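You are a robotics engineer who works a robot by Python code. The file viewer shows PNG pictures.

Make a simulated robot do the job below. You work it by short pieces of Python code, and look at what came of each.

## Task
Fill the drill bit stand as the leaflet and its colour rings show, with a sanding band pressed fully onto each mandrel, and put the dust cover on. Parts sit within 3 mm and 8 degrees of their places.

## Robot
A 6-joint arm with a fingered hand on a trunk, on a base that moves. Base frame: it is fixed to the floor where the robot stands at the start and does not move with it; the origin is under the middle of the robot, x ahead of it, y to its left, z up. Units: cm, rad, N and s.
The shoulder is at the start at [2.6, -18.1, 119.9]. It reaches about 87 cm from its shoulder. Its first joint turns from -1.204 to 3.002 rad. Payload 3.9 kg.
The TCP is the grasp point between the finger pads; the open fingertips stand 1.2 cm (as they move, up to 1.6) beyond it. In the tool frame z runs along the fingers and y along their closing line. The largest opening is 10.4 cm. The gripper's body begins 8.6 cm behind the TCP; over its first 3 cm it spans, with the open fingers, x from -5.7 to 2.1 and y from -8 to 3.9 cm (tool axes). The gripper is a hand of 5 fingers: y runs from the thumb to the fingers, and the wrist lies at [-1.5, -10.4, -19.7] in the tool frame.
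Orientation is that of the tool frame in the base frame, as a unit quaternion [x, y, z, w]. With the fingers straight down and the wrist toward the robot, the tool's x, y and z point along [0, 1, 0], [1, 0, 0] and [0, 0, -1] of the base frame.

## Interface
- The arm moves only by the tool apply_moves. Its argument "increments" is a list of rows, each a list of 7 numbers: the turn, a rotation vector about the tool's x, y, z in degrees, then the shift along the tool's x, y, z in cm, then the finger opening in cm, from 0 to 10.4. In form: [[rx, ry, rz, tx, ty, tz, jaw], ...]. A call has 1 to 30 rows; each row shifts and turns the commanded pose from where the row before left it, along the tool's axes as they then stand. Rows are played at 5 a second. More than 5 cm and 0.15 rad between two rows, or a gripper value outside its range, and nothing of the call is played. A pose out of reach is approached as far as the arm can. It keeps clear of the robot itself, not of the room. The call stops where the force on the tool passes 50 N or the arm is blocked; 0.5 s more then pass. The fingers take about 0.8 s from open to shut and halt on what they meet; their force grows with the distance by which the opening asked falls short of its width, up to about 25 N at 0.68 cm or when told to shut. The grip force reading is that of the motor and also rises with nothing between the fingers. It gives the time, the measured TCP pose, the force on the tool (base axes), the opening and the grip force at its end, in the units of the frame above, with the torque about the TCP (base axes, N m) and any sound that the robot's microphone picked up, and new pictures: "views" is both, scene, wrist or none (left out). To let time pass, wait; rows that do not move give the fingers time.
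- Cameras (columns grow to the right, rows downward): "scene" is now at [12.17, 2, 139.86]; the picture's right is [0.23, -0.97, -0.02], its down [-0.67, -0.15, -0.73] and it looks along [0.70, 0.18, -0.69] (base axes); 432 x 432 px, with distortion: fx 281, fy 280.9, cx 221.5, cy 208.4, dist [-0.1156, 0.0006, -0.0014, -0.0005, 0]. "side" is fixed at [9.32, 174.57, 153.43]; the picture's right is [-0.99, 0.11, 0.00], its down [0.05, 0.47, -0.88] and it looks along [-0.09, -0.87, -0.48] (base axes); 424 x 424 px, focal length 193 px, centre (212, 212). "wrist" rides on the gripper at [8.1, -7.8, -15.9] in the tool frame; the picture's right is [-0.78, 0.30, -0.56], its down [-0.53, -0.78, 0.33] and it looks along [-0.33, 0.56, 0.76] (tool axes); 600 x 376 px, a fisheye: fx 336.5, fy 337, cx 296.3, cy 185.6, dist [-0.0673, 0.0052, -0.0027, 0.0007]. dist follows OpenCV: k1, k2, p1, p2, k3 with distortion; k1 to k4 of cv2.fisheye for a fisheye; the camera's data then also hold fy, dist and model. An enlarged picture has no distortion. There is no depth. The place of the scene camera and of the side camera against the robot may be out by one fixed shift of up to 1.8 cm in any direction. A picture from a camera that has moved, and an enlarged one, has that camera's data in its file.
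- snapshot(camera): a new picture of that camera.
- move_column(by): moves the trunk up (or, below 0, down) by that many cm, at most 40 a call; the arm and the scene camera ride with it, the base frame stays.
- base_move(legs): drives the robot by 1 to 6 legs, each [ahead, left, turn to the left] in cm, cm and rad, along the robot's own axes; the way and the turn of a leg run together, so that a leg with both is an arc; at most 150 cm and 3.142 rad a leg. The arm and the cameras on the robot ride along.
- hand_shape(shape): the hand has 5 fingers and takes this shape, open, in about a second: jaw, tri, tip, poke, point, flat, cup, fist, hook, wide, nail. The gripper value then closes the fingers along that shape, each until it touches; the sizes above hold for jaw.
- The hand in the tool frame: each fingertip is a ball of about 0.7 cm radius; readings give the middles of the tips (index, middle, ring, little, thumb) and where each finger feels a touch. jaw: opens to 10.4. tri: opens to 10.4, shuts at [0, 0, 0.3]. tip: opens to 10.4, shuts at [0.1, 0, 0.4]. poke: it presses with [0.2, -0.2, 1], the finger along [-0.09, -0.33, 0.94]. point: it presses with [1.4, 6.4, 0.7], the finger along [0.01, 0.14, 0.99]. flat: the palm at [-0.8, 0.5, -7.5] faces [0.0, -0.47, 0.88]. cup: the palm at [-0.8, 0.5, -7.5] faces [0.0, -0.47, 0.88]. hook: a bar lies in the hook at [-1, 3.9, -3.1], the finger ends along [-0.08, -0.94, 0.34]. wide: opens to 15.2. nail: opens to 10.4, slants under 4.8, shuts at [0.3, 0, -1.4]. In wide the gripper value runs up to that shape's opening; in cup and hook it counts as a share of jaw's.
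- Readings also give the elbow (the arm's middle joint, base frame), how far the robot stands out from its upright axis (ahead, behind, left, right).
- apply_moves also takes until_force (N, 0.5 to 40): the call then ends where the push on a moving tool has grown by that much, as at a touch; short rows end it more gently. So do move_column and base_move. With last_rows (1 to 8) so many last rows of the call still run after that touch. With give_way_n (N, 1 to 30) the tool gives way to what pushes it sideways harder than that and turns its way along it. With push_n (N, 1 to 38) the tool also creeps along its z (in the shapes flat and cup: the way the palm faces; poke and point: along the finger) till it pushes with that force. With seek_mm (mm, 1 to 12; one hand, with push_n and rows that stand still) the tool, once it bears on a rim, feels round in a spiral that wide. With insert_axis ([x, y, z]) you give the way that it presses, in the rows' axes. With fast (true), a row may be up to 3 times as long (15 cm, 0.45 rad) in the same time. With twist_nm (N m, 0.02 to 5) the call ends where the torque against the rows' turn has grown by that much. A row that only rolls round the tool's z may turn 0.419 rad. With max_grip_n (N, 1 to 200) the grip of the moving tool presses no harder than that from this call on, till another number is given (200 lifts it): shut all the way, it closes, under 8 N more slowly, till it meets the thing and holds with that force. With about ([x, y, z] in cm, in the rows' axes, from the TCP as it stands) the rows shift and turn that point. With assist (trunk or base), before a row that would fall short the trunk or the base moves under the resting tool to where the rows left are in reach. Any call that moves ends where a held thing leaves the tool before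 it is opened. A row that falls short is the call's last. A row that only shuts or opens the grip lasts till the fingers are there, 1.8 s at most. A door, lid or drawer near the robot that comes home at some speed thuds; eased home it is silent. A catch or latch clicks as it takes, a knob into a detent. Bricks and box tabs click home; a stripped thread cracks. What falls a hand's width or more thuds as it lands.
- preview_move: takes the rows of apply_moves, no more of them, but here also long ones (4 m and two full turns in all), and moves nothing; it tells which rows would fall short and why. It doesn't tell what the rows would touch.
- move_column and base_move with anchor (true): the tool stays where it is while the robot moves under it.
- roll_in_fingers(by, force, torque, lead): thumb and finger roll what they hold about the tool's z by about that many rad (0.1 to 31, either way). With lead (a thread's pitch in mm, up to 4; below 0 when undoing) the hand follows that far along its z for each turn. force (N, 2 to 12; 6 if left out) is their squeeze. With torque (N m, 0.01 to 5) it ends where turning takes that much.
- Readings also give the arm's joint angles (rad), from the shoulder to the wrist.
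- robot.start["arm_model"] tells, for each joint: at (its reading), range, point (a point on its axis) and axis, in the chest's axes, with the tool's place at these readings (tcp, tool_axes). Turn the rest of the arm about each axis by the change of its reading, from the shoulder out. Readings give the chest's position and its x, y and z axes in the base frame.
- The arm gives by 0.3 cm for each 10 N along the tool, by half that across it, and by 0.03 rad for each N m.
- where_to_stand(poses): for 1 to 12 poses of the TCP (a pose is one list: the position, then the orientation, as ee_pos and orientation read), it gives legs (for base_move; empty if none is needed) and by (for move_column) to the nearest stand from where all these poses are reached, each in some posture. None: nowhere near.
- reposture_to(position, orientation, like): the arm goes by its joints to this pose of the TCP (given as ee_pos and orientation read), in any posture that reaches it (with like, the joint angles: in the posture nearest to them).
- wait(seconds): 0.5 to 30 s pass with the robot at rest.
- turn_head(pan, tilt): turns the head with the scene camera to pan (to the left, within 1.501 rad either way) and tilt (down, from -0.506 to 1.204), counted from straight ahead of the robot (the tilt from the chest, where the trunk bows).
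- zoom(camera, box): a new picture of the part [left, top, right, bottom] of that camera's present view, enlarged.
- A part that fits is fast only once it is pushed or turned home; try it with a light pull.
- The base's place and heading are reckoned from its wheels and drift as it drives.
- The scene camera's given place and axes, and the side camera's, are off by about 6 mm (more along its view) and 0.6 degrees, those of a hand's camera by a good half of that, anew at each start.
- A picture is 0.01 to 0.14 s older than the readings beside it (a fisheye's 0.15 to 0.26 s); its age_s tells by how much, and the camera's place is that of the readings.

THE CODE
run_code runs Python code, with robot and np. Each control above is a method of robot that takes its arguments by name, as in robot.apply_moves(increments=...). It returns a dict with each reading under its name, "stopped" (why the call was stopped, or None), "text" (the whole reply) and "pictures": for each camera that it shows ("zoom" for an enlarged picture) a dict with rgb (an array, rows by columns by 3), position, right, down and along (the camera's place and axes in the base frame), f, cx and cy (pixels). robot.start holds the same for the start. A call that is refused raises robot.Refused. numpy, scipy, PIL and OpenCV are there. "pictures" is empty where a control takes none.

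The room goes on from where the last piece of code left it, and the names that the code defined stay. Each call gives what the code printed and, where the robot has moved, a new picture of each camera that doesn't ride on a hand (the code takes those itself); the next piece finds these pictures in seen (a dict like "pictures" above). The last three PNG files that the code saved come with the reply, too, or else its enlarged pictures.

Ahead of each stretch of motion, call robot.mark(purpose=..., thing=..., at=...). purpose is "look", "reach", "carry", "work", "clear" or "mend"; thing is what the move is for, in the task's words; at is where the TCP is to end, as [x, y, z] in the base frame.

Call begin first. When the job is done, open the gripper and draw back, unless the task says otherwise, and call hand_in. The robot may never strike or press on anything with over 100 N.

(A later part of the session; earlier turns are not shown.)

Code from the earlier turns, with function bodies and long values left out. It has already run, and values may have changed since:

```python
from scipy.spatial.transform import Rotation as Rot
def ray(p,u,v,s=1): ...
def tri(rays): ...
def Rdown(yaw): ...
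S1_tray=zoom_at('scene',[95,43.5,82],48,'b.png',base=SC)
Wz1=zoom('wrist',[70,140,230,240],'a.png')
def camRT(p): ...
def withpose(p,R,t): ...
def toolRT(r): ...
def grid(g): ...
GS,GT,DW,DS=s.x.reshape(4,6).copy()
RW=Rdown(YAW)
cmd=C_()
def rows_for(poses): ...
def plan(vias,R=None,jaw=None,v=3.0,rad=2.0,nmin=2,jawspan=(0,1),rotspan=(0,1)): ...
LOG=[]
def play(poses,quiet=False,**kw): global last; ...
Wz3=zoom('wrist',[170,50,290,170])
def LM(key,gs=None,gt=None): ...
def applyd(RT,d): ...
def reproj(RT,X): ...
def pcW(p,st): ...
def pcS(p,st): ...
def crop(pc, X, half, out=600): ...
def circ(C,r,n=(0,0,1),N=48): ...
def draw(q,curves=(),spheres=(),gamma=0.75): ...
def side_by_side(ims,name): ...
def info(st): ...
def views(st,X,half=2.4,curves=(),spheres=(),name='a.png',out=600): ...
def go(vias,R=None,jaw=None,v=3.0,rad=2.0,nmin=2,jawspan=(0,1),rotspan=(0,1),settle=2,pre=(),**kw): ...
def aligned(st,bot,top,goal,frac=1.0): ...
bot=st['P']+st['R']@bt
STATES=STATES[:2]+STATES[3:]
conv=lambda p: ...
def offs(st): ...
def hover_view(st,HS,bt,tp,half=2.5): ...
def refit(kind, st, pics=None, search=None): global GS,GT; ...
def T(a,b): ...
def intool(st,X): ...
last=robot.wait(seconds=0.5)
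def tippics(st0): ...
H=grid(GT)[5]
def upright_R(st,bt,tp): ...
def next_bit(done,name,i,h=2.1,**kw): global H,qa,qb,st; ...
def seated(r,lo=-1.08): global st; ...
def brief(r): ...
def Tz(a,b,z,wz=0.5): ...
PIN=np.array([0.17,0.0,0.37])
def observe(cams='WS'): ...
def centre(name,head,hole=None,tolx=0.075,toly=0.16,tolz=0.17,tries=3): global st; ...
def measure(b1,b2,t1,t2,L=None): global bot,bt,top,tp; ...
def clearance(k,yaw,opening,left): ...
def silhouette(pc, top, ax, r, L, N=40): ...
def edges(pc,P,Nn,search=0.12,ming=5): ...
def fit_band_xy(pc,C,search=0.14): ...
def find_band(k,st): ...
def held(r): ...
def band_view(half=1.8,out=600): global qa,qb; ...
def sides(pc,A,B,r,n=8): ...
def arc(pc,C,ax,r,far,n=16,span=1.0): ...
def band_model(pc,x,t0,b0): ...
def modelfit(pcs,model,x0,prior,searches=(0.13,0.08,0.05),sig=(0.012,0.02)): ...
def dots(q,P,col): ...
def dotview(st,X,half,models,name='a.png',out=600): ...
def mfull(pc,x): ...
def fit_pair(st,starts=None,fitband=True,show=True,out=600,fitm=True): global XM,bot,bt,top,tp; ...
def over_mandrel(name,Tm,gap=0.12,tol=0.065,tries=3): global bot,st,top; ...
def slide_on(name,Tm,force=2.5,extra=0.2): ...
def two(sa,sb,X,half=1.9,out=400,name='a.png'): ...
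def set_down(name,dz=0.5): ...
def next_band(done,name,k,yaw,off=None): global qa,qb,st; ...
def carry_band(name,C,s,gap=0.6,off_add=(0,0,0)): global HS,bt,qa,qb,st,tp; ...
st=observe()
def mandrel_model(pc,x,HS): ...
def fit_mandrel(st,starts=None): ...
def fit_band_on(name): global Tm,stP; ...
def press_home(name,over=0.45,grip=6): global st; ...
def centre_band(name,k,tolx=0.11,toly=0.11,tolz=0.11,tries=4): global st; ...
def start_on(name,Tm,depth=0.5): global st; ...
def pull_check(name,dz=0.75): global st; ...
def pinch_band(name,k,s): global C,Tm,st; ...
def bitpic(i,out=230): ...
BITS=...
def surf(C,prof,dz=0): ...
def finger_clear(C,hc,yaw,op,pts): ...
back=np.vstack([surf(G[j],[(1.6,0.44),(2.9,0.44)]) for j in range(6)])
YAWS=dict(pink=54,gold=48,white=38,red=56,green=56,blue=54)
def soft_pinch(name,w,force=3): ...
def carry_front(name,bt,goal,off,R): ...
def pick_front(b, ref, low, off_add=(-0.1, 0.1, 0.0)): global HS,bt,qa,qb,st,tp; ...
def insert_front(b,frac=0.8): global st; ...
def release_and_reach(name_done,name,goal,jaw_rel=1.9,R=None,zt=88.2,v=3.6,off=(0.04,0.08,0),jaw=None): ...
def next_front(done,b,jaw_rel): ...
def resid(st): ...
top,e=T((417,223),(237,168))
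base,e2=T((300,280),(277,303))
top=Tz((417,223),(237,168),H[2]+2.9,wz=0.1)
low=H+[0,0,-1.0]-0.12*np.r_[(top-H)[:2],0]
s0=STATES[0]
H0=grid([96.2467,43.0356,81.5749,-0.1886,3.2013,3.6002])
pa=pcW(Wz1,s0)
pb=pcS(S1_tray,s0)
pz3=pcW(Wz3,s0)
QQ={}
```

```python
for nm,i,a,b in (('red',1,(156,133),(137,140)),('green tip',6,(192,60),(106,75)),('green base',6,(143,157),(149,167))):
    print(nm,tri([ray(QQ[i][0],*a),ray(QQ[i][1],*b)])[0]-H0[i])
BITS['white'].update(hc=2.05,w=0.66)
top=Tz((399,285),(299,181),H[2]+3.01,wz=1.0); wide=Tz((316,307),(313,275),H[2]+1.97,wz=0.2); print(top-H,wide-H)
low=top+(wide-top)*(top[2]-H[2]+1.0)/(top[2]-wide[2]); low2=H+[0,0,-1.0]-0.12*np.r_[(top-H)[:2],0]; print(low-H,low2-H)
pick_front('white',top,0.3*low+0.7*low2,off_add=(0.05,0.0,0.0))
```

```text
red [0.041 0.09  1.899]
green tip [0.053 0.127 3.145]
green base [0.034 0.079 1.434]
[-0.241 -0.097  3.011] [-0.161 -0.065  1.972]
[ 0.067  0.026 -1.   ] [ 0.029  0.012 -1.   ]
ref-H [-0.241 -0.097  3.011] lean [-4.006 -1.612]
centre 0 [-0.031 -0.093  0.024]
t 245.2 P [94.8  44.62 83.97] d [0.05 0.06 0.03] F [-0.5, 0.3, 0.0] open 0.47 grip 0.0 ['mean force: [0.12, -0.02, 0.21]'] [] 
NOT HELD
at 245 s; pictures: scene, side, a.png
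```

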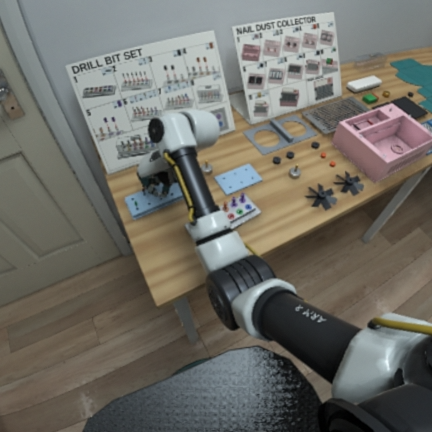

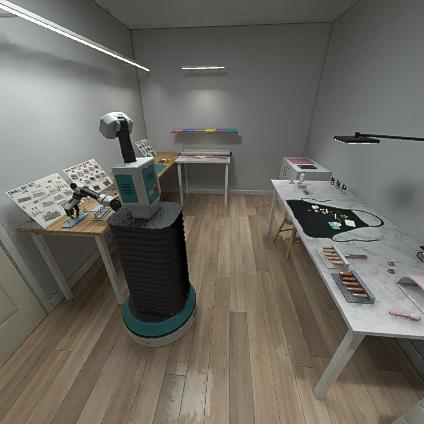

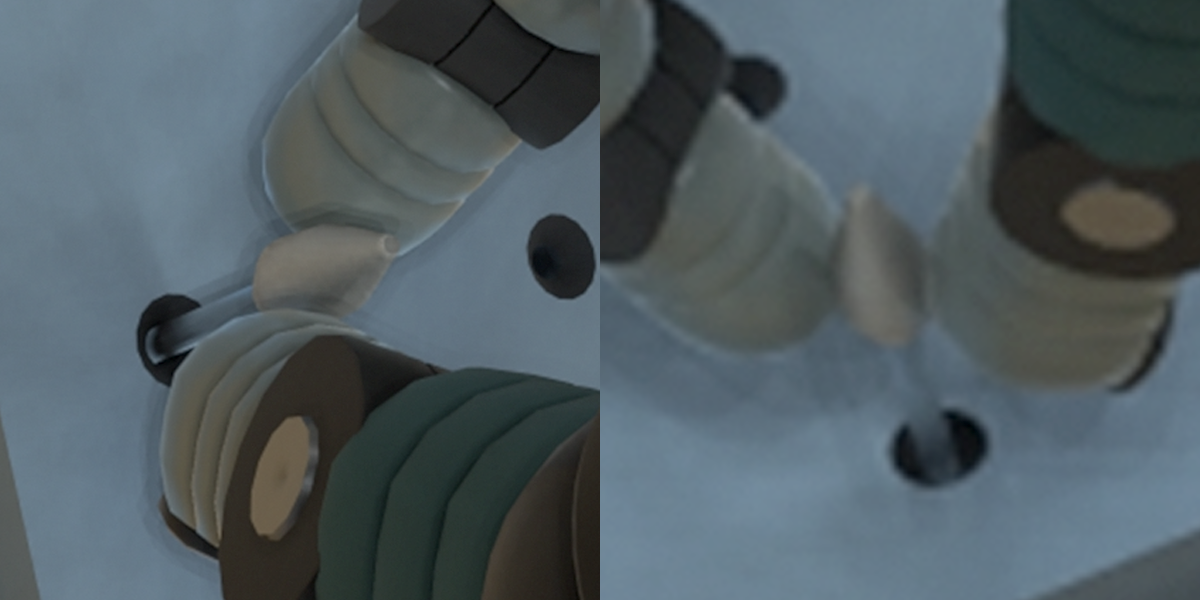

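```python
print(last['fingertips'])
top=Tz((388,245),(262,192),H[2]+3.01,wz=1.0); wide=Tz((308,275),(280,283),H[2]+1.97,wz=0.5); print(top-H,wide-H,intool(st,wide)-PIN)
```

```text
[[0.08, 1.03, 0.47], [-0.86, -0.45, -4.75], [-2.58, -0.72, -5.54], [-3.64, -0.84, -6.18], [0.06, -1.1, 0.32]]
[-0.193  0.15   3.014] [-0.112  0.144  1.974] [ 0.145  0.022 -0.024]
at 245 s; pictures: none, as the robot has not moved
```

```python
name='white bit'
head=wide+[0,0,-0.05]
print(centre(name,head,None,tolx=0.06,tolz=0.12))
qa,qb=views(st,H+[0,0,1.6],half=2.0,curves=[(circ(top,0.06),'lime')],out=400,name='b.png')
robot.mark(purpose='reach',thing=name,at=cmd.P.tolist())
r=play([(cmd.R,cmd.P.copy(),0.2)]*3,max_grip_n=3)
st=observe()
qa,qb=views(st,H+[0,0,1.6],half=2.0,curves=[(circ(top,0.06),'lime')])
```

```text
centre 0 [0.146 0.022 0.026]
centre 1 [0.022 0.015 0.065]
True
t 247.4 P [94.72 44.71 83.96] d [0.04 0.04 0.04] F [0.5, 0.5, 1.0] open 0.0 grip 3.2 ['mean force: [0.7, 0.12, 0.67]', 'touch: [[0.19, -0.02, 0.47], -, -, -, [0.14, -0.58, 0.46]]'] []
at 247 s; pictures: scene, side, b.png, a.png
```

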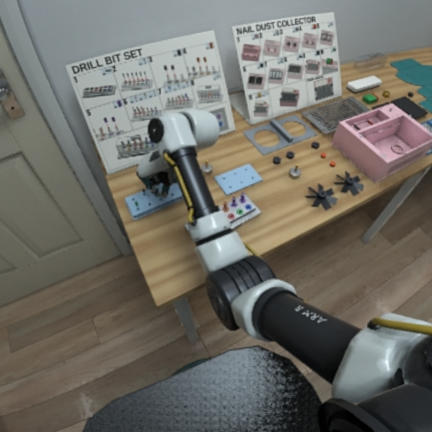

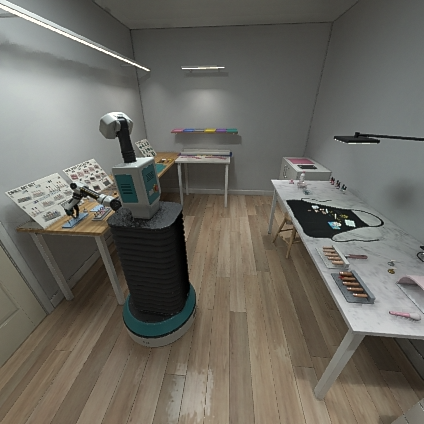

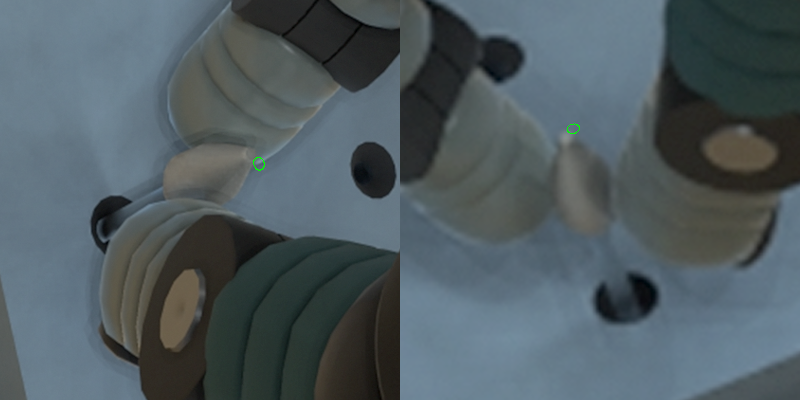

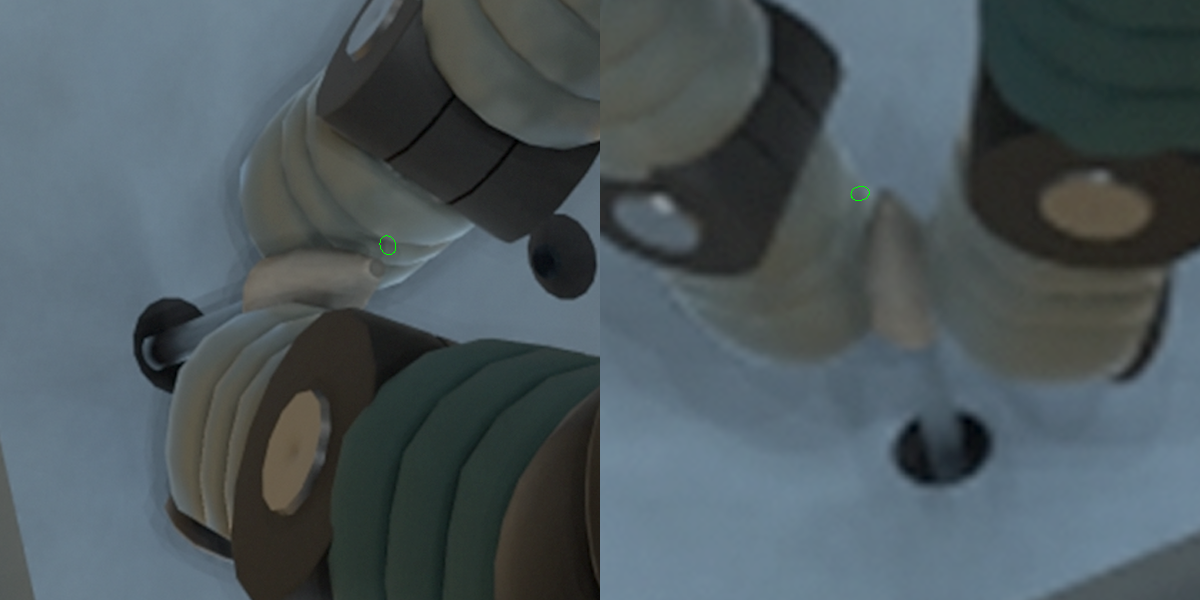

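```python
top=Tz((376,268),(285,199),H[2]+3.01,wz=1.0); print(top-H,last['fingertips'][0],last['fingertips'][4])
low=H+[0,0,-1.0]-0.15*np.r_[(top-H)[:2],0]
bt=intool(st,low); tp=intool(st,top); bt[1]+=0.15; tp[1]+=0.15; print(bt,tp)
HS=grid(GS)[6]
R=Rot.from_euler('z',YAWS['white']-42,degrees=True).as_matrix()@upright_R(st,bt,tp)
carry_front(name,bt,HS+[0,0,0.65],offs(st)+np.array([0.05,0,0]),R)
st=observe(); info(st); print(last['joint angles'])
qa,qb=hover_view(st,HS,bt,tp)
```

```text
[-0.34   0.056  3.011] [0.21, 0.53, 0.4] [-0.02, -1.27, 0.43]
[-0.011  0.115  3.537] [ 0.289 -0.099 -0.477]
t 250.5 P [79.73 42.29 86.62] d [0.07 0.04 0.05] F [0.3, 0.9, -0.2] open 0.0 grip 3.3 ['mean force: [-0.48, -0.5, 0.0]', 'touch: [[0.04, 0.02, 0.51], -, -, -, [0.19, -0.63, 0.42]]'] [] 
nW 6 nS 15 rms 1.45 e [-0.     0.002 -0.001  0.11   0.014  0.003  0.    -0.001  0.001  0.083 -0.003 -0.273] tool [79.799 42.384 86.651] -cmd [0.143 0.129 0.076] dR [ 0.19 -0.24 -0.3 ]
[0.372, 0.047, 0.0, 2.051, 0.606, -1.953, -0.564]
pred bot-hole [-0.098  0.066  0.535]
at 251 s; pictures: scene, side, a.png
```

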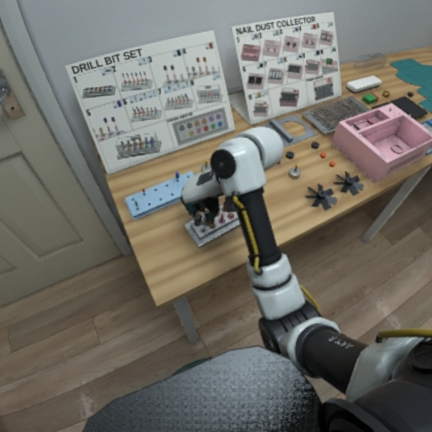

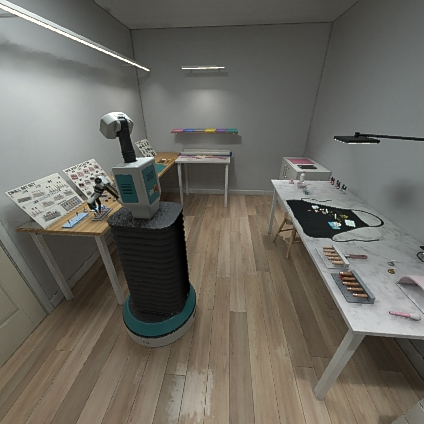

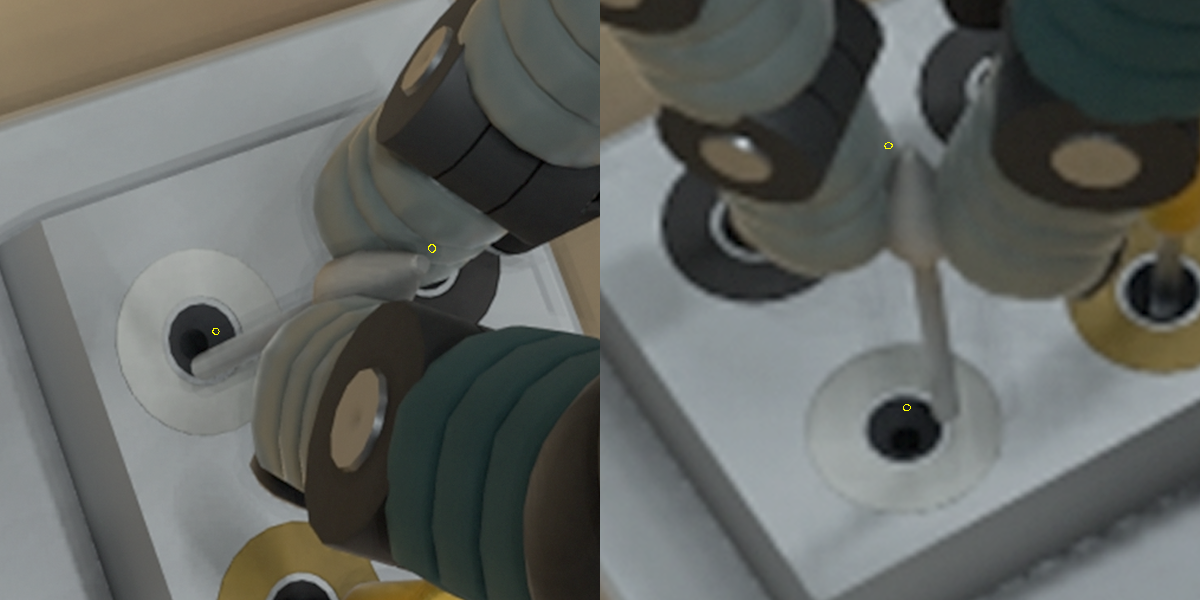

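```python
refit('t',st)
st=observe(); info(st)
qa=withpose(qa,*camRT(pcW(st['pics']['W'],st))); qb=withpose(qb,*camRT(pcS(st['pics']['S'],st)))
measure((202,366),(346,412),(421,264),(310,153))
ok=insert_front('white'); print(ok)
```

```text
refit t n 10 other 4 rms 0.004886189797407219 change [-0.129 -0.032  0.     0.003  0.     0.   ]
nW 6 nS 15 rms 0.49 e [-0.     0.002 -0.     0.111  0.014 -0.    -0.     0.     0.    -0.002 -0.005  0.021] tool [79.798 42.385 86.654] -cmd [0.142 0.13  0.08 ] dR [ 0.2  -0.24 -0.31]
err 0.001 len 4.04 bot-hole [-0.398 -0.138  0.606] lean [1.128 1.88 ] bt [ 0.014 -0.251  3.488] tp [ 0.372 -0.298 -0.533]
at the mouth [-0.071 -0.067  0.14 ]
t 252.9 P [80.09 42.33 84.8 ] d [ 0.03 -0.02  0.11] F [0.2, -0.3, 1.0] open 0.0 grip 2.6 ['touch: [[0.17, 0.06, 0.49], -, -, -, [0.06, -0.66, 0.48]]'] [] 
in place: pred bot-hole [ 0.016 -0.04  -1.24 ] lean [0.115 0.294]
True
at 253 s; pictures: scene, side, b.png
```

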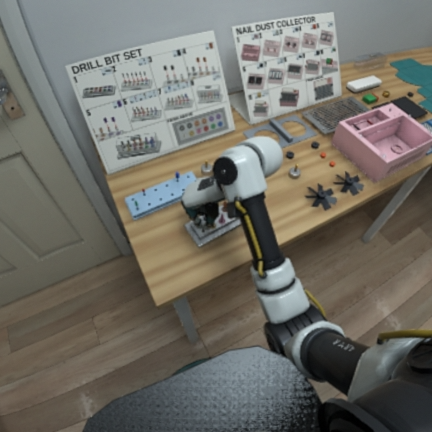

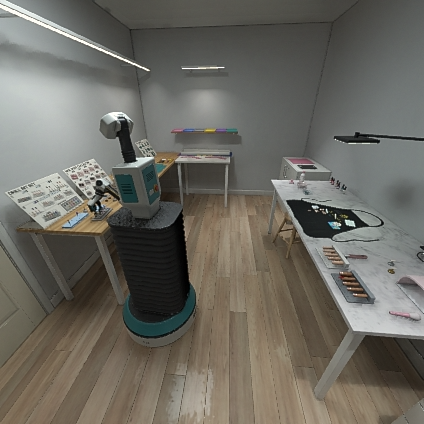

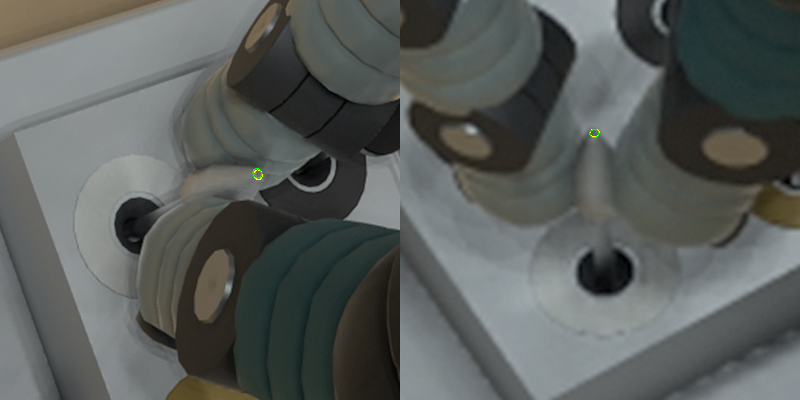

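```python
BITS['red'].update(hc=1.96,w=0.76)
next_front('white','red',1.6)
```

```text
t 257.5 P [98.77 47.23 83.94] d [0.04 0.11 0.14] F [0.0, -0.6, 0.8] open 2.06 grip 0.0 ['mean force: [-0.32, 0.14, 0.26]'] [] 
nW 11 nS 15 rms 0.66 e [-0.001  0.001 -0.     0.016  0.031 -0.004 -0.     0.    -0.    -0.012 -0.006  0.034] tool [98.983 47.187 83.975] -cmd [0.25  0.069 0.17 ] dR [ 0.11 -0.18 -0.12]
pin-H [0.065 0.076 2.03 ]
at 257 s; pictures: scene, side, a.png
```

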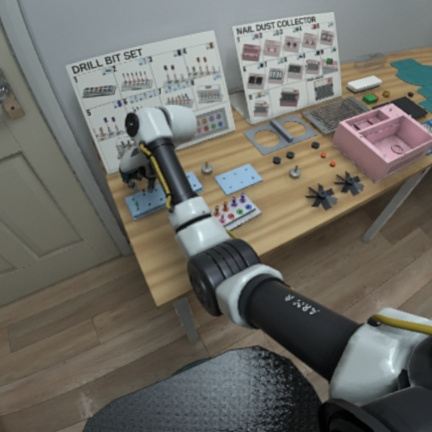

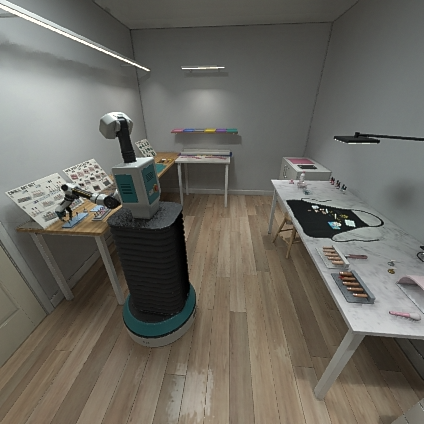

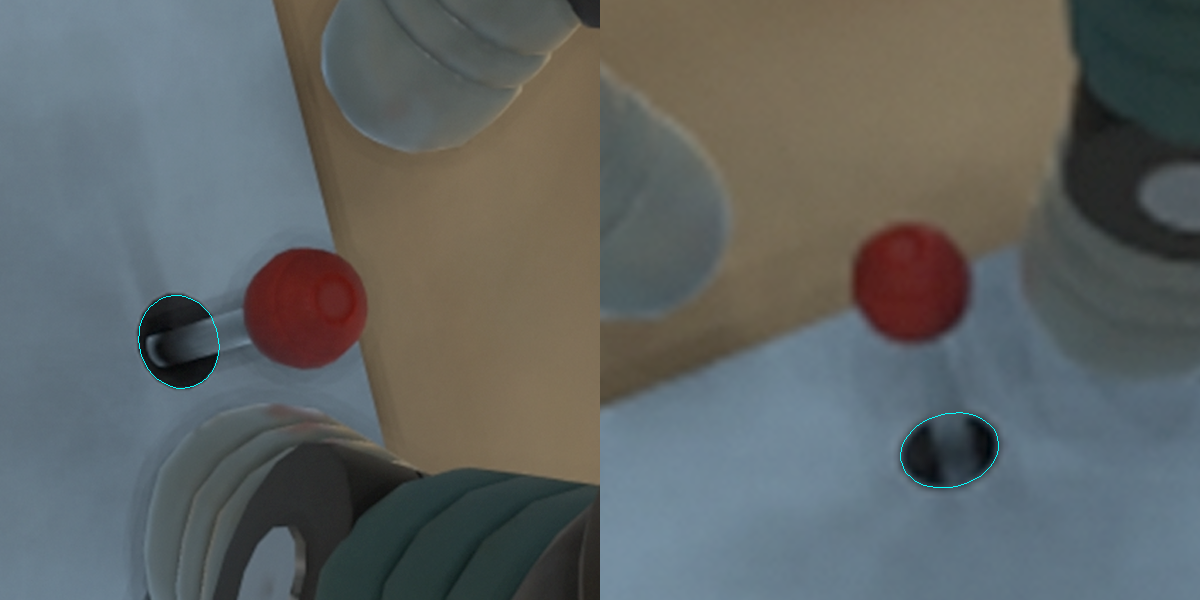

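```python
def soft_pinch(name,w,force=3):
    robot.mark(purpose='reach',thing=name,at=cmd.P.tolist())
    a=max(w-0.25,0.42)
    r=play([(cmd.R,cmd.P.copy(),j) for j in (w+0.35,a,a,a)],max_grip_n=force)
    return held(r)
def pick_front(b,ref,low,off_add=(-0.1,0.1,0.0)):
    global HS,bt,tp,st,qa,qb
    B=BITS[b]; name=b+' bit'
    ax=(ref-low)/np.linalg.norm(ref-low)
    head=ref+ax*(H[2]+B['hc']-0.15-ref[2])/ax[2]
    foot=ref+ax*(H[2]-1.0-ref[2])/ax[2]
    print('ref-H',ref-H,'lean',np.degrees(ax[:2]))
    assert centre(name,head,None,tolx=0.07,toly=0.11,tolz=0.1)
    if not soft_pinch(name,B['w']):
        st=observe(); qa,qb=views(st,H+[0,0,1.6],half=2.0); print('NOT HELD'); return
    bt=intool(st,foot); tp=intool(st,ref); hd=intool(st,head)
    tp[1]+=(PIN[1]-hd[1])*(ref[2]-foot[2])/(head[2]-foot[2])
    HS=grid(GS)[B['s']]
    R=Rot.from_euler('z',YAWS[b]-42,degrees=True).as_matrix()@upright_R(st,bt,tp)
    carry_front(name,bt,HS+[0,0,0.7],offs(st)+np.array(off_add),R)
    st=observe(); info(st)
    qa,qb=hover_view(st,HS,bt,tp)
print(T((306,308),(312,283))[0]-H)
ctr=Tz((306,308),(312,283),H[2]+1.91,wz=0.5)
low=H+[0,0,-1.0]-0.2*np.r_[(ctr-H)[:2],0]
pick_front('red',ctr,low,off_add=(0.0,0.05,-0.03))
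```

```text
[-0.211 -0.046  1.939]
ref-H [-0.191 -0.049  1.912] lean [-4.487 -1.158]
centre 0 [ 0.074 -0.268  0.219]
centre 1 [0.077 0.053 0.027]
centre 2 [ 0.023  0.011 -0.051]
t 260.8 P [98.5  46.99 83.81] d [-0.   -0.08  0.22] F [-0.6, 0.4, 0.3] open 1.09 grip 3.3 ['mean force: [-0.17, -0.05, -0.16]', 'touch: [[0.1, 0.4, 0.33], -, -, -, [0.0, -0.34, 0.3]]'] [] 
t 264.7 P [78.82 34.69 86.35] d [0.13 0.06 0.02] F [-0.5, -0.3, 0.4] open 0.85 grip 3.2 ['mean force: [0.55, 0.07, 0.01]', 'touch: [[0.06, 0.39, 0.33], -, -, -, [-0.01, -0.33, 0.29]]'] [] 
nW 10 nS 21 rms 0.42 e [-0.001  0.     0.003 -0.014  0.027 -0.067  0.     0.     0.    -0.005  0.001  0.016] tool [78.956 34.738 86.284] -cmd [ 0.263  0.104 -0.048] dR [ 0.23 -0.24 -0.08]
pred bot-hole [0.035 0.099 0.566]
at 265 s; pictures: scene, side, a.png
```

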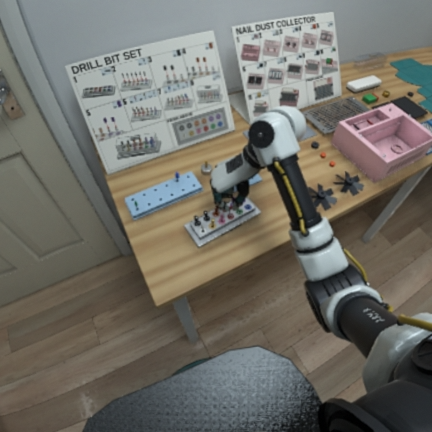

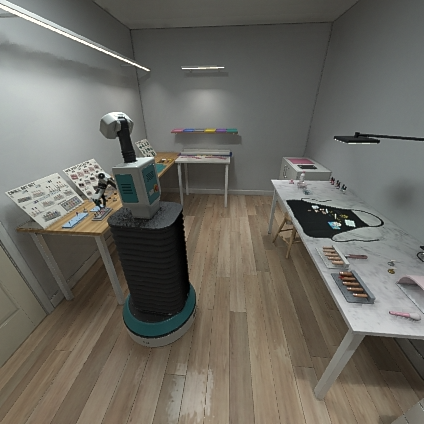

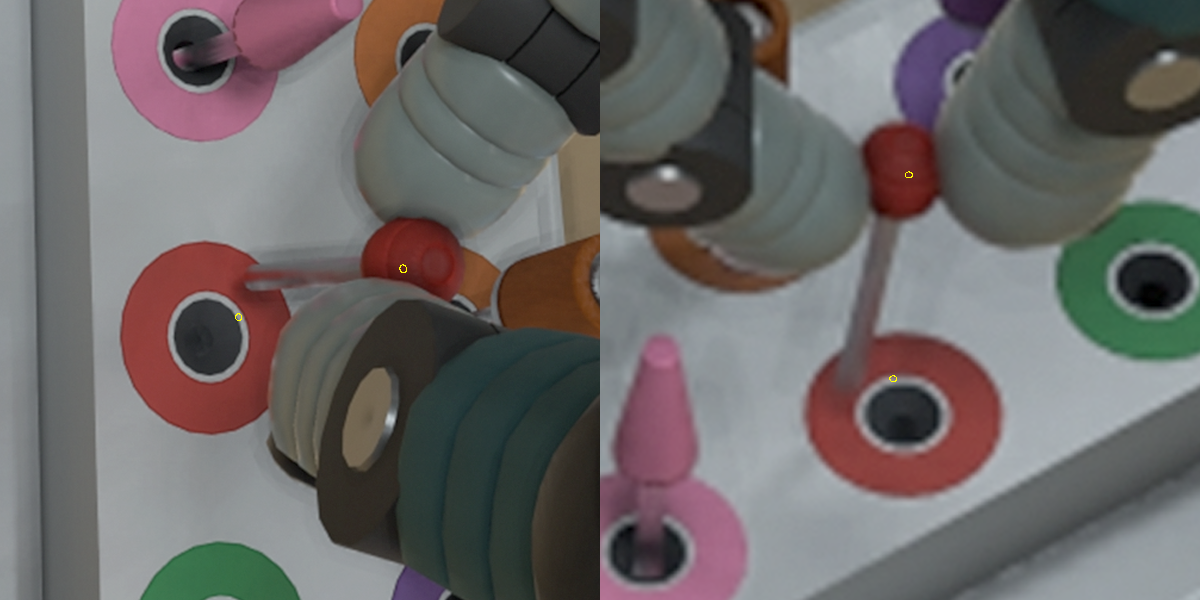

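```python
measure((256,277),(247,382),(412,266),(303,171))
# present places of the neighbours
pc=pcS(st['pics']['Ss'],st)
draw(crop(pc,GS[:3]+[0,0,1],9,800)).save('b.png')
def clear_tool(R,P,op,pts):
    out=[]
    for sg,R0,R1,sl,z0 in ((1,0.7,0.78,38,0.3),(-1,0.8,0.95,17,0.22)):
        c=P+R@np.array([0.17,sg*(op/2+R0),z0]); a=R@np.array([0,sg*np.sin(np.radians(sl)),-np.cos(np.radians(sl))])
        s=np.clip((pts-c)@a,0,4); out.append((np.linalg.norm(pts-c-np.outer(s,a),axis=1)-R0-(R1-R0)*np.clip(s/1.5,0,1)).min())
    return np.array(out)
G=grid(GS); pts=np.vstack([back]+[surf(G[BITS[b]['s']],BITS[b]['prof'],-0.25) for b in ('pink','gold','white')])
for frac in (0.6,0.8,1.0):
    for dy in (-6,-3,0,3):
        Rn,Pn=aligned(st,bot,top,HS+[0,0,-1.2],frac); Pn=Pn+offs(st); Z=Rot.from_euler('z',dy,degrees=True).as_matrix()
        Pn=HS+Z@(Pn-HS); Rn=Z@Rn
        print(frac,dy,clear_tool(Rn,Pn,0.76,pts).round(2),clear_tool(Rn,Pn,1.3,pts).round(2))
```

```text
err 0.003 len 2.95 bot-hole [0.258 0.427 0.571] lean [-3.248 -6.306] bt [0.091 0.598 3.099] tp [0.149 0.042 0.2  ]
0.6 -6 [-0.08  2.21] [-0.26  2.29]
0.6 -3 [-0.    2.14] [-0.16  2.19]
0.6 0 [0.09 2.06] [-0.03  2.1 ]
0.6 3 [0.16 1.98] [0.1  2.01]
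0.8 -6 [-0.18  2.15] [-0.35  2.28]
0.8 -3 [-0.09  2.1 ] [-0.22  2.19]
0.8 0 [0.02 2.05] [-0.09  2.1 ]
0.8 3 [0.13 1.99] [0.05 2.01]
1.0 -6 [-0.28  2.08] [-0.42  2.27]
1.0 -3 [-0.17  2.03] [-0.29  2.19]
1.0 0 [-0.04  1.99] [-0.14  2.1 ]
1.0 3 [0.09 1.94] [0.02 2.02]
at 265 s; pictures: b.png
```

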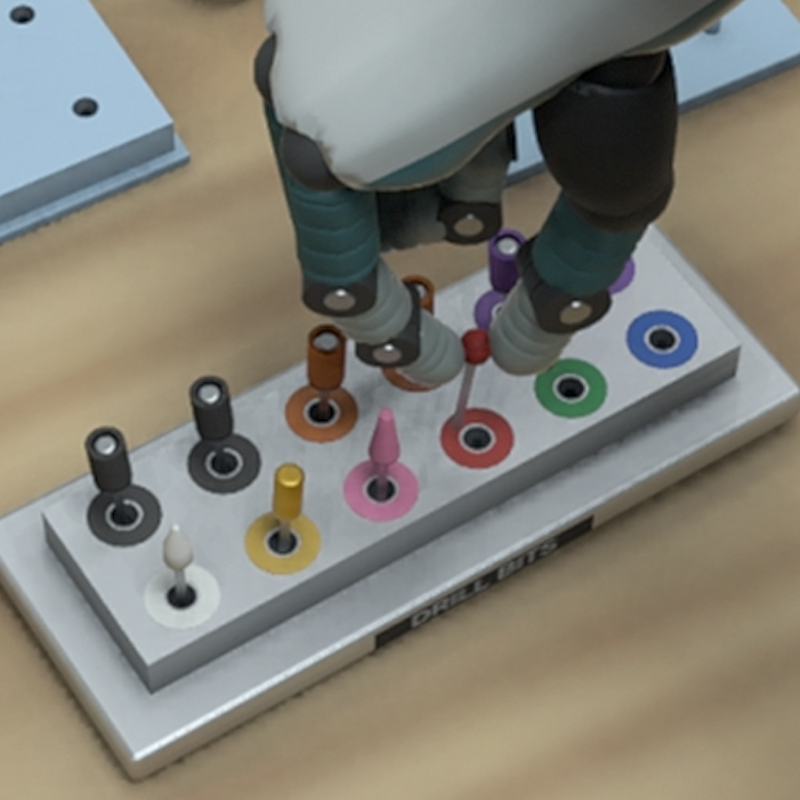

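```python
def insert_front(b,frac=0.8,depth=1.33,dyaw=0):
    global st
    name=b+' bit'
    Rn,Pn=aligned(st,bot,top,HS+[0,0,0.18],frac)
    Z=Rot.from_euler('z',dyaw,degrees=True).as_matrix(); o=offs(st); Pn=HS+Z@(Pn+o-HS)-o; Rn=Z@Rn
    robot.mark(purpose='carry',thing=name,at=(Pn+[0,0,-1.38]).tolist())
    go([Pn],R=Rn,nmin=2,quiet=True,settle=1); st=observe()
    d=HS-(st['P']+st['R']@bt); print('at the mouth',-d)
    if np.linalg.norm(d[:2])>0.17:
        go([cmd.P+np.r_[d[:2]*0.8,0]],nmin=2,quiet=True,settle=1); st=observe(); d=HS-(st['P']+st['R']@bt); print('at the mouth',-d)
    tot=-d[2]+depth; p=cmd.P+np.r_[d[:2]*0.8,0]
    ps=[(cmd.R,p+[0,0,-tot*u],cmd.jaw) for u in (0.1,0.3,0.5,0.7,0.87,1,1)]
    r=play(ps,until_force=1.8)
    st=observe(); bb=st['P']+st['R']@bt; t=st['P']+st['R']@tp
    print('in place: pred bot-hole',bb-HS,'lean',np.degrees((t-bb)[:2]/np.linalg.norm(t-bb)))
    views(st,HS+[0,0,1.5],half=2.6,curves=[(circ(t,0.05),'yellow'),(circ(HS+[0,0,np.linalg.norm(t-bb)-1.2],0.05),'lime')],out=450,name='b.png')
    return (bb-HS)[2]<-min(1.05,depth-0.25)
ok=insert_front('red',frac=0.75,depth=1.05,dyaw=1.5); print(ok)
```

```text
at the mouth [-0.032 -0.108 -0.027]
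t 265.9 P [78.62 34.23 85.73] d [ 0.02 -0.33  0.79] F [-0.9, -0.1, 0.4] open 0.85 grip 2.8 ['touch: [[0.1, 0.37, 0.33], -, -, -, [-0.02, -0.31, 0.32]]'] ['out of reach, approached as far as the arm can: row 1 (row 1: joint 5 at its end (1 is at the shoulder); short by 0.3 cm and 0.017 rad)'] 
in place: pred bot-hole [-0.053 -0.155 -0.022] lean [-1.369 -2.071]
False
at 266 s; pictures: scene, side, b.png
```

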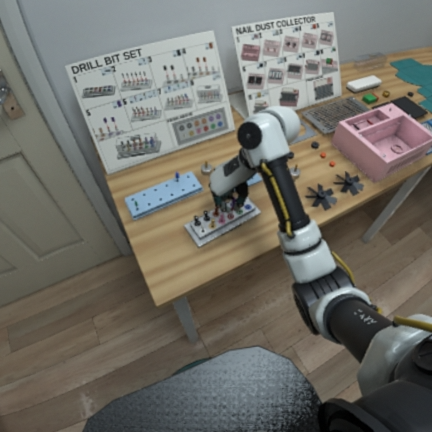

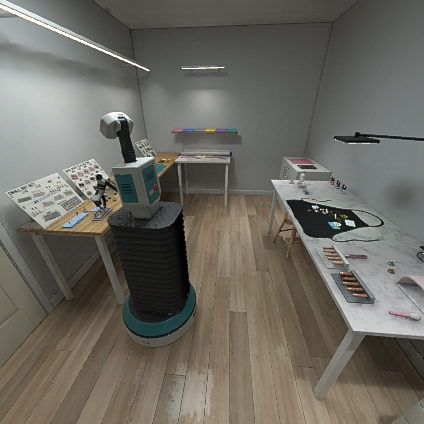

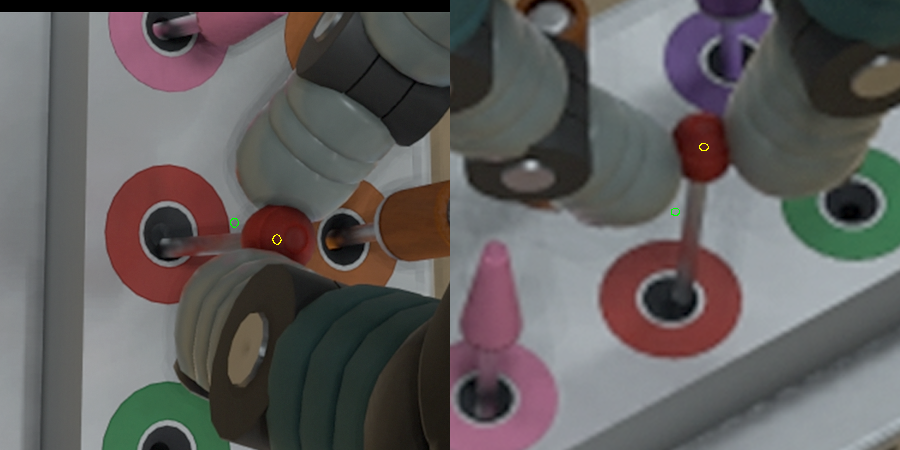

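```python
print(last['text'].split('joint angles')[1][:400])
pv=robot.preview_move(increments=[[0,0,0,0,0,0,cmd.jaw]]); print(pv['text'])
Rm,Pm=toolRT(last); print('measured tips',[Pm+Rm@np.array(last['fingertips'][i]) for i in (0,4)])
print('cmd',cmd.P,np.degrees(Rot.from_matrix(Rm@cmd.R.T).as_rotvec()),[ (l[0].round(2),l[1]) for l in LOG[-2:]])
print(LOG[-2][2]['text'].split('joint angles')[1][:600])
```

```text
: [0.463, 0.274, 0.0, 1.878, 0.841, -2.012, -0.873]
elbow: [50.62, 38.04, 92.11]
out of reach, approached as far as the arm can: row 1 (row 1: joint 5 at its end (1 is at the shoulder); short by 0.3 cm and 0.017 rad)
joints allow a turn about the tool's z of: [1.222, 0.0]
trunk travel left (down, up): [-30.8, 15.0]
robot x, y, heading: [40.64, 68.89, -0.27]
stands out: [53.1, 31.7, 28.4, 36.2]
che
every row is in reach
fingertips at the last pose, as now bent (base frame): [[79.1, 35.1, 85.2], [79.8, 34.2, 90.9], [81.0, 33.1, 91.6], [82.0, 32.4, 92.2], [78.1, 33.4, 85.5]]
measured tips [array([79.025, 35.09 , 85.26 ]), array([78.014, 33.307, 85.509])]
cmd [78.599 34.555 84.943] [ 0.746 -0.716 -0.359] [(array([78.57, 34.47, 85.97]), array([78.61, 34.21, 85.72])), (array([78.6 , 34.56, 84.94]), array([78.62, 34.23, 85.73]))]
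: [0.463, 0.274, 0.0, 1.878, 0.843, -2.012, -0.873]
elbow: [50.62, 38.04, 92.11]
joints allow a turn about the tool's z of: [1.222, 0.0]
trunk travel left (down, up): [-30.8, 15.0]
robot x, y, heading: [40.64, 68.89, -0.27]
stands out: [53.1, 31.7, 28.4, 36.2]
chest position: [39.18, 68.94, 120.15]
chest axes: [[0.9618, -0.2667, -0.0615], [0.2674, 0.9636, 0.0025], [0.0586, -0.0188, 0.9981]]
head pan, tilt: [-0.401, 0.881]
at 266 s; pictures: scene, side
```

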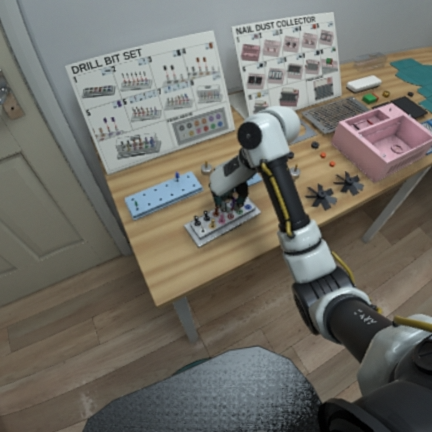

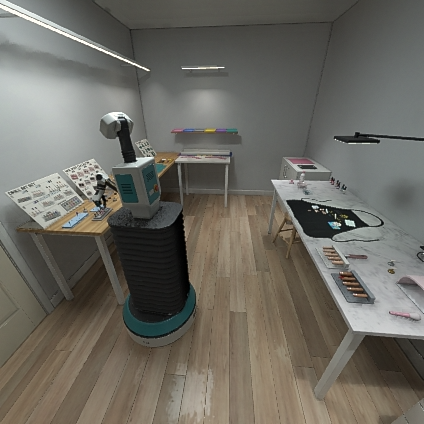

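```python
cmd.R=st['R'].copy(); cmd.P=Pm.copy()
Z=Rot.from_euler('z',-2,degrees=True).as_matrix()
b=st['P']+st['R']@bt
goal=HS+[0,0,-1.05]; Pn=goal+Z@(st['P']-b); dP=Pn-st['P']; print(dP)
ps=[(Rot.from_euler('z',-2*ul,degrees=True).as_matrix()@cmd.R,cmd.P+np.r_[dP[:2]*ul,dP[2]*u],cmd.jaw) for u,ul in ((0.02,0.8),(0.2,1),(0.45,1),(0.7,1),(0.9,1),(1,1),(1,1))]
pv=robot.preview_move(increments=rows_for(ps)); print(pv['text'])
if 'every row' in pv['text']:
    robot.mark(purpose='carry',thing='red bit',at=ps[-1][1].tolist())
    r=play(ps,until_force=1.8)
    st=observe(); bb=st['P']+st['R']@bt; t=st['P']+st['R']@tp
    print('in place: pred bot-hole',bb-HS,'lean',np.degrees((t-bb)[:2]/np.linalg.norm(t-bb)))
    views(st,HS+[0,0,1.5],half=2.6,curves=[(circ(t,0.05),'yellow'),(circ(HS+[0,0,np.linalg.norm(t-bb)-1.2],0.05),'lime')],out=450,name='b.png')
```

```text
[ 0.046  0.153 -1.028]
every row is in reach
fingertips at the last pose, as now bent (base frame): [[79.2, 35.3, 84.2], [79.8, 34.3, 89.9], [81.0, 33.2, 90.6], [82.0, 32.5, 91.2], [78.1, 33.6, 84.5]]
t 267.5 P [78.88 34.5  84.71] d [0.21 0.12 0.01] F [-0.6, -0.2, 0.2] open 0.85 grip 3.4 ['touch: [[0.14, 0.39, 0.37], -, -, -, [-0.01, -0.28, 0.24]]'] [] 
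in place: pred bot-hole [ 0.083  0.037 -0.974] lean [-1.438 -2.136]
at 268 s; pictures: scene, side, b.png
```

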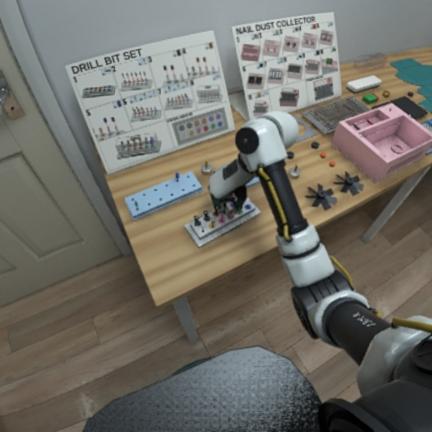

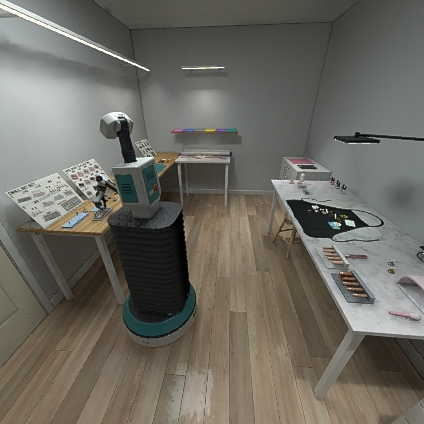

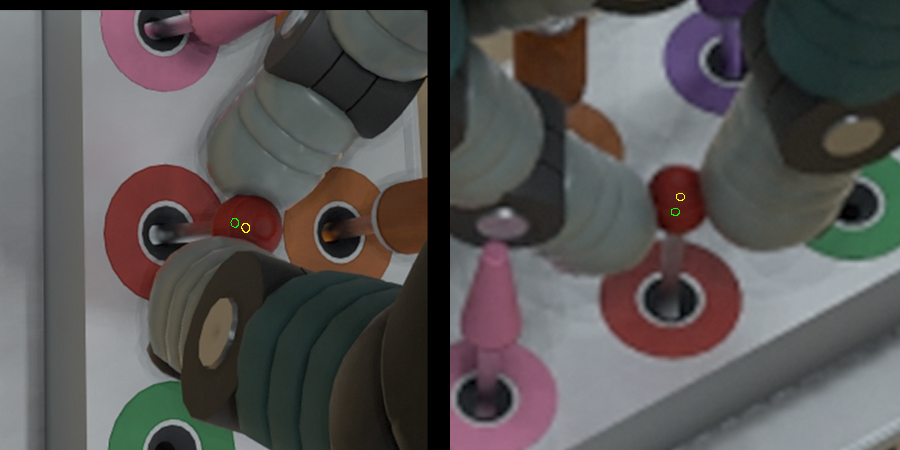

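```python
BITS['green'].update(hc=2.15,w=0.6)
B=BITS['green']; H=grid(GT)[B['t']]
p0=cmd.P.copy(); zt=88.2
robot.mark(purpose='clear',thing='red bit',at=[p0[0],p0[1],zt])
r=play([(cmd.R,p0,1.35)],quiet=True)
tgt=H+[0,0,B['hc']-0.15]-RW@PIN-(offs(st)*[0.7,0.7,0]+[0.1,0,0])
ps=plan([np.r_[p0[:2],zt+0.6],np.r_[tgt[:2],zt+0.6],tgt],R=RW,v=3.6,rad=2.0)
R0=cmd.R; Rmid=Rdown(56); out=[]
for (a,P,j) in ps:
    u=np.clip((P[2]-p0[2])/2.5,0,1) if np.linalg.norm((P-p0)[:2])<1 else 1
    w=np.clip(np.linalg.norm((P-p0)[:2])/10,0,1)
    Ra=R0@Rot.from_rotvec(Rot.from_matrix(R0.T@Rmid).as_rotvec()*u).as_matrix()
    out.append((Rot.from_euler('z',-14*w,degrees=True).as_matrix()@Ra,P,1.9 if w>0.05 else 1.35))
out+= [out[-1]]*2
pv=robot.preview_move(increments=rows_for(out)); print(pv['text'][:200])
assert 'every row' in pv['text']
robot.mark(purpose='reach',thing='green bit',at=tgt.tolist())
r=play(out)
st=observe(); info(st); print('pin-H',st['P']+st['R']@PIN-H)
qa,qb=views(st,H+[0,0,1.6],half=2.0,curves=[(circ(H,0.327),'cyan')])
draw(crop(pcS(st['pics']['Ss'],st),GS[:3]+[0,0,1],9,600)).save('b.png')
```

```text
would fall short: row 11, 12 (row 11: the arm would meet the robot's body; short by 0.4 cm and 0.0 rad; another posture of the arm reaches the last pose; with assist the robot looks for a place from w
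Traceback (most recent call last):
  File "code103", line 17, in <module>
    assert 'every row' in pv['text']
           ^^^^^^^^^^^^^^^^^^^^^^^^^
AssertionError
at 269 s; pictures: scene, side
```

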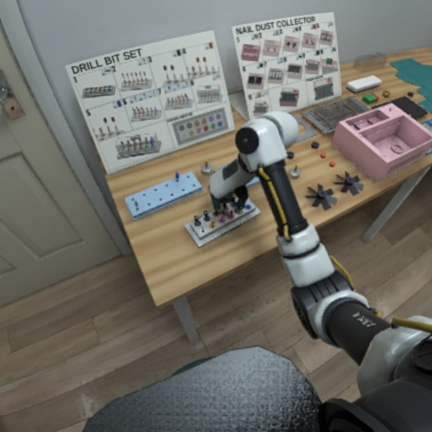

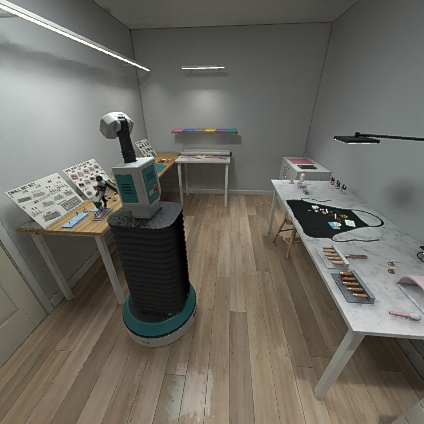

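```python
def path_green(yaw):
    Rg=Rdown(yaw); tgt=H+[0,0,B['hc']-0.15]-Rg@PIN-(offs(st)*[0.7,0.7,0]+[0.1,0,0])
    ps=plan([np.r_[p0[:2],zt+0.6],np.r_[tgt[:2],zt+0.6],tgt],R=Rg,v=3.6,rad=2.0); out=[]
    for (a,P,j) in ps:
        u=np.clip((P[2]-p0[2])/2.5,0,1) if np.linalg.norm((P-p0)[:2])<1 else 1
        w=np.clip(np.linalg.norm((P-p0)[:2])/10,0,1)
        Ra=R0@Rot.from_rotvec(Rot.from_matrix(R0.T@Rmid).as_rotvec()*u).as_matrix()
        out.append((Rot.from_euler('z',(yaw-56)*w,degrees=True).as_matrix()@Ra,P,1.9 if w>0.05 else 1.35))
    return out+[out[-1]]*2,tgt
out,tgt=path_green(56)
chk=out+[(out[-1][0],out[-1][1]+d,1.9) for d in ([-0.5,0.6,-0.3],[-0.5,0.6,3],[-0.5,0.6,6.5])]
pv=robot.preview_move(increments=rows_for(chk)); print(pv['text'][:200])
assert 'every row' in pv['text']
robot.mark(purpose='reach',thing='green bit',at=tgt.tolist())
r=play(out)
st=observe(); info(st); print('pin-H',st['P']+st['R']@PIN-H)
qa,qb=views(st,H+[0,0,1.6],half=2.0,curves=[(circ(H,0.327),'cyan')])
draw(crop(pcS(st['pics']['Ss'],st),GS[:3]+[0,0,1],9,600)).save('b.png')
```

```text
every row is in reach
fingertips at the last pose, as now bent (base frame): [[96.0, 52.5, 89.9], [95.8, 50.6, 95.2], [96.9, 49.5, 96.0], [97.9, 48.8, 96.7], [94.5, 50.3, 90.0]]
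t 272.0 P [95.62 50.86 83.87] d [-0.08  0.08 -0.07] F [-0.1, -0.7, 0.6] open 1.95 grip 0.0 ['mean force: [0.06, 0.31, -0.05]'] [] 
nW 9 nS 16 rms 0.62 e [-0.     0.002  0.001  0.061  0.072  0.037 -0.     0.    -0.    -0.016 -0.008  0.04 ] tool [95.854 50.886 83.867] -cmd [ 0.151  0.105 -0.078] dR [-0.15  0.05 -0.06]
pin-H [-0.098 -0.031  1.922]
at 272 s; pictures: scene, side, a.png, b.png
```

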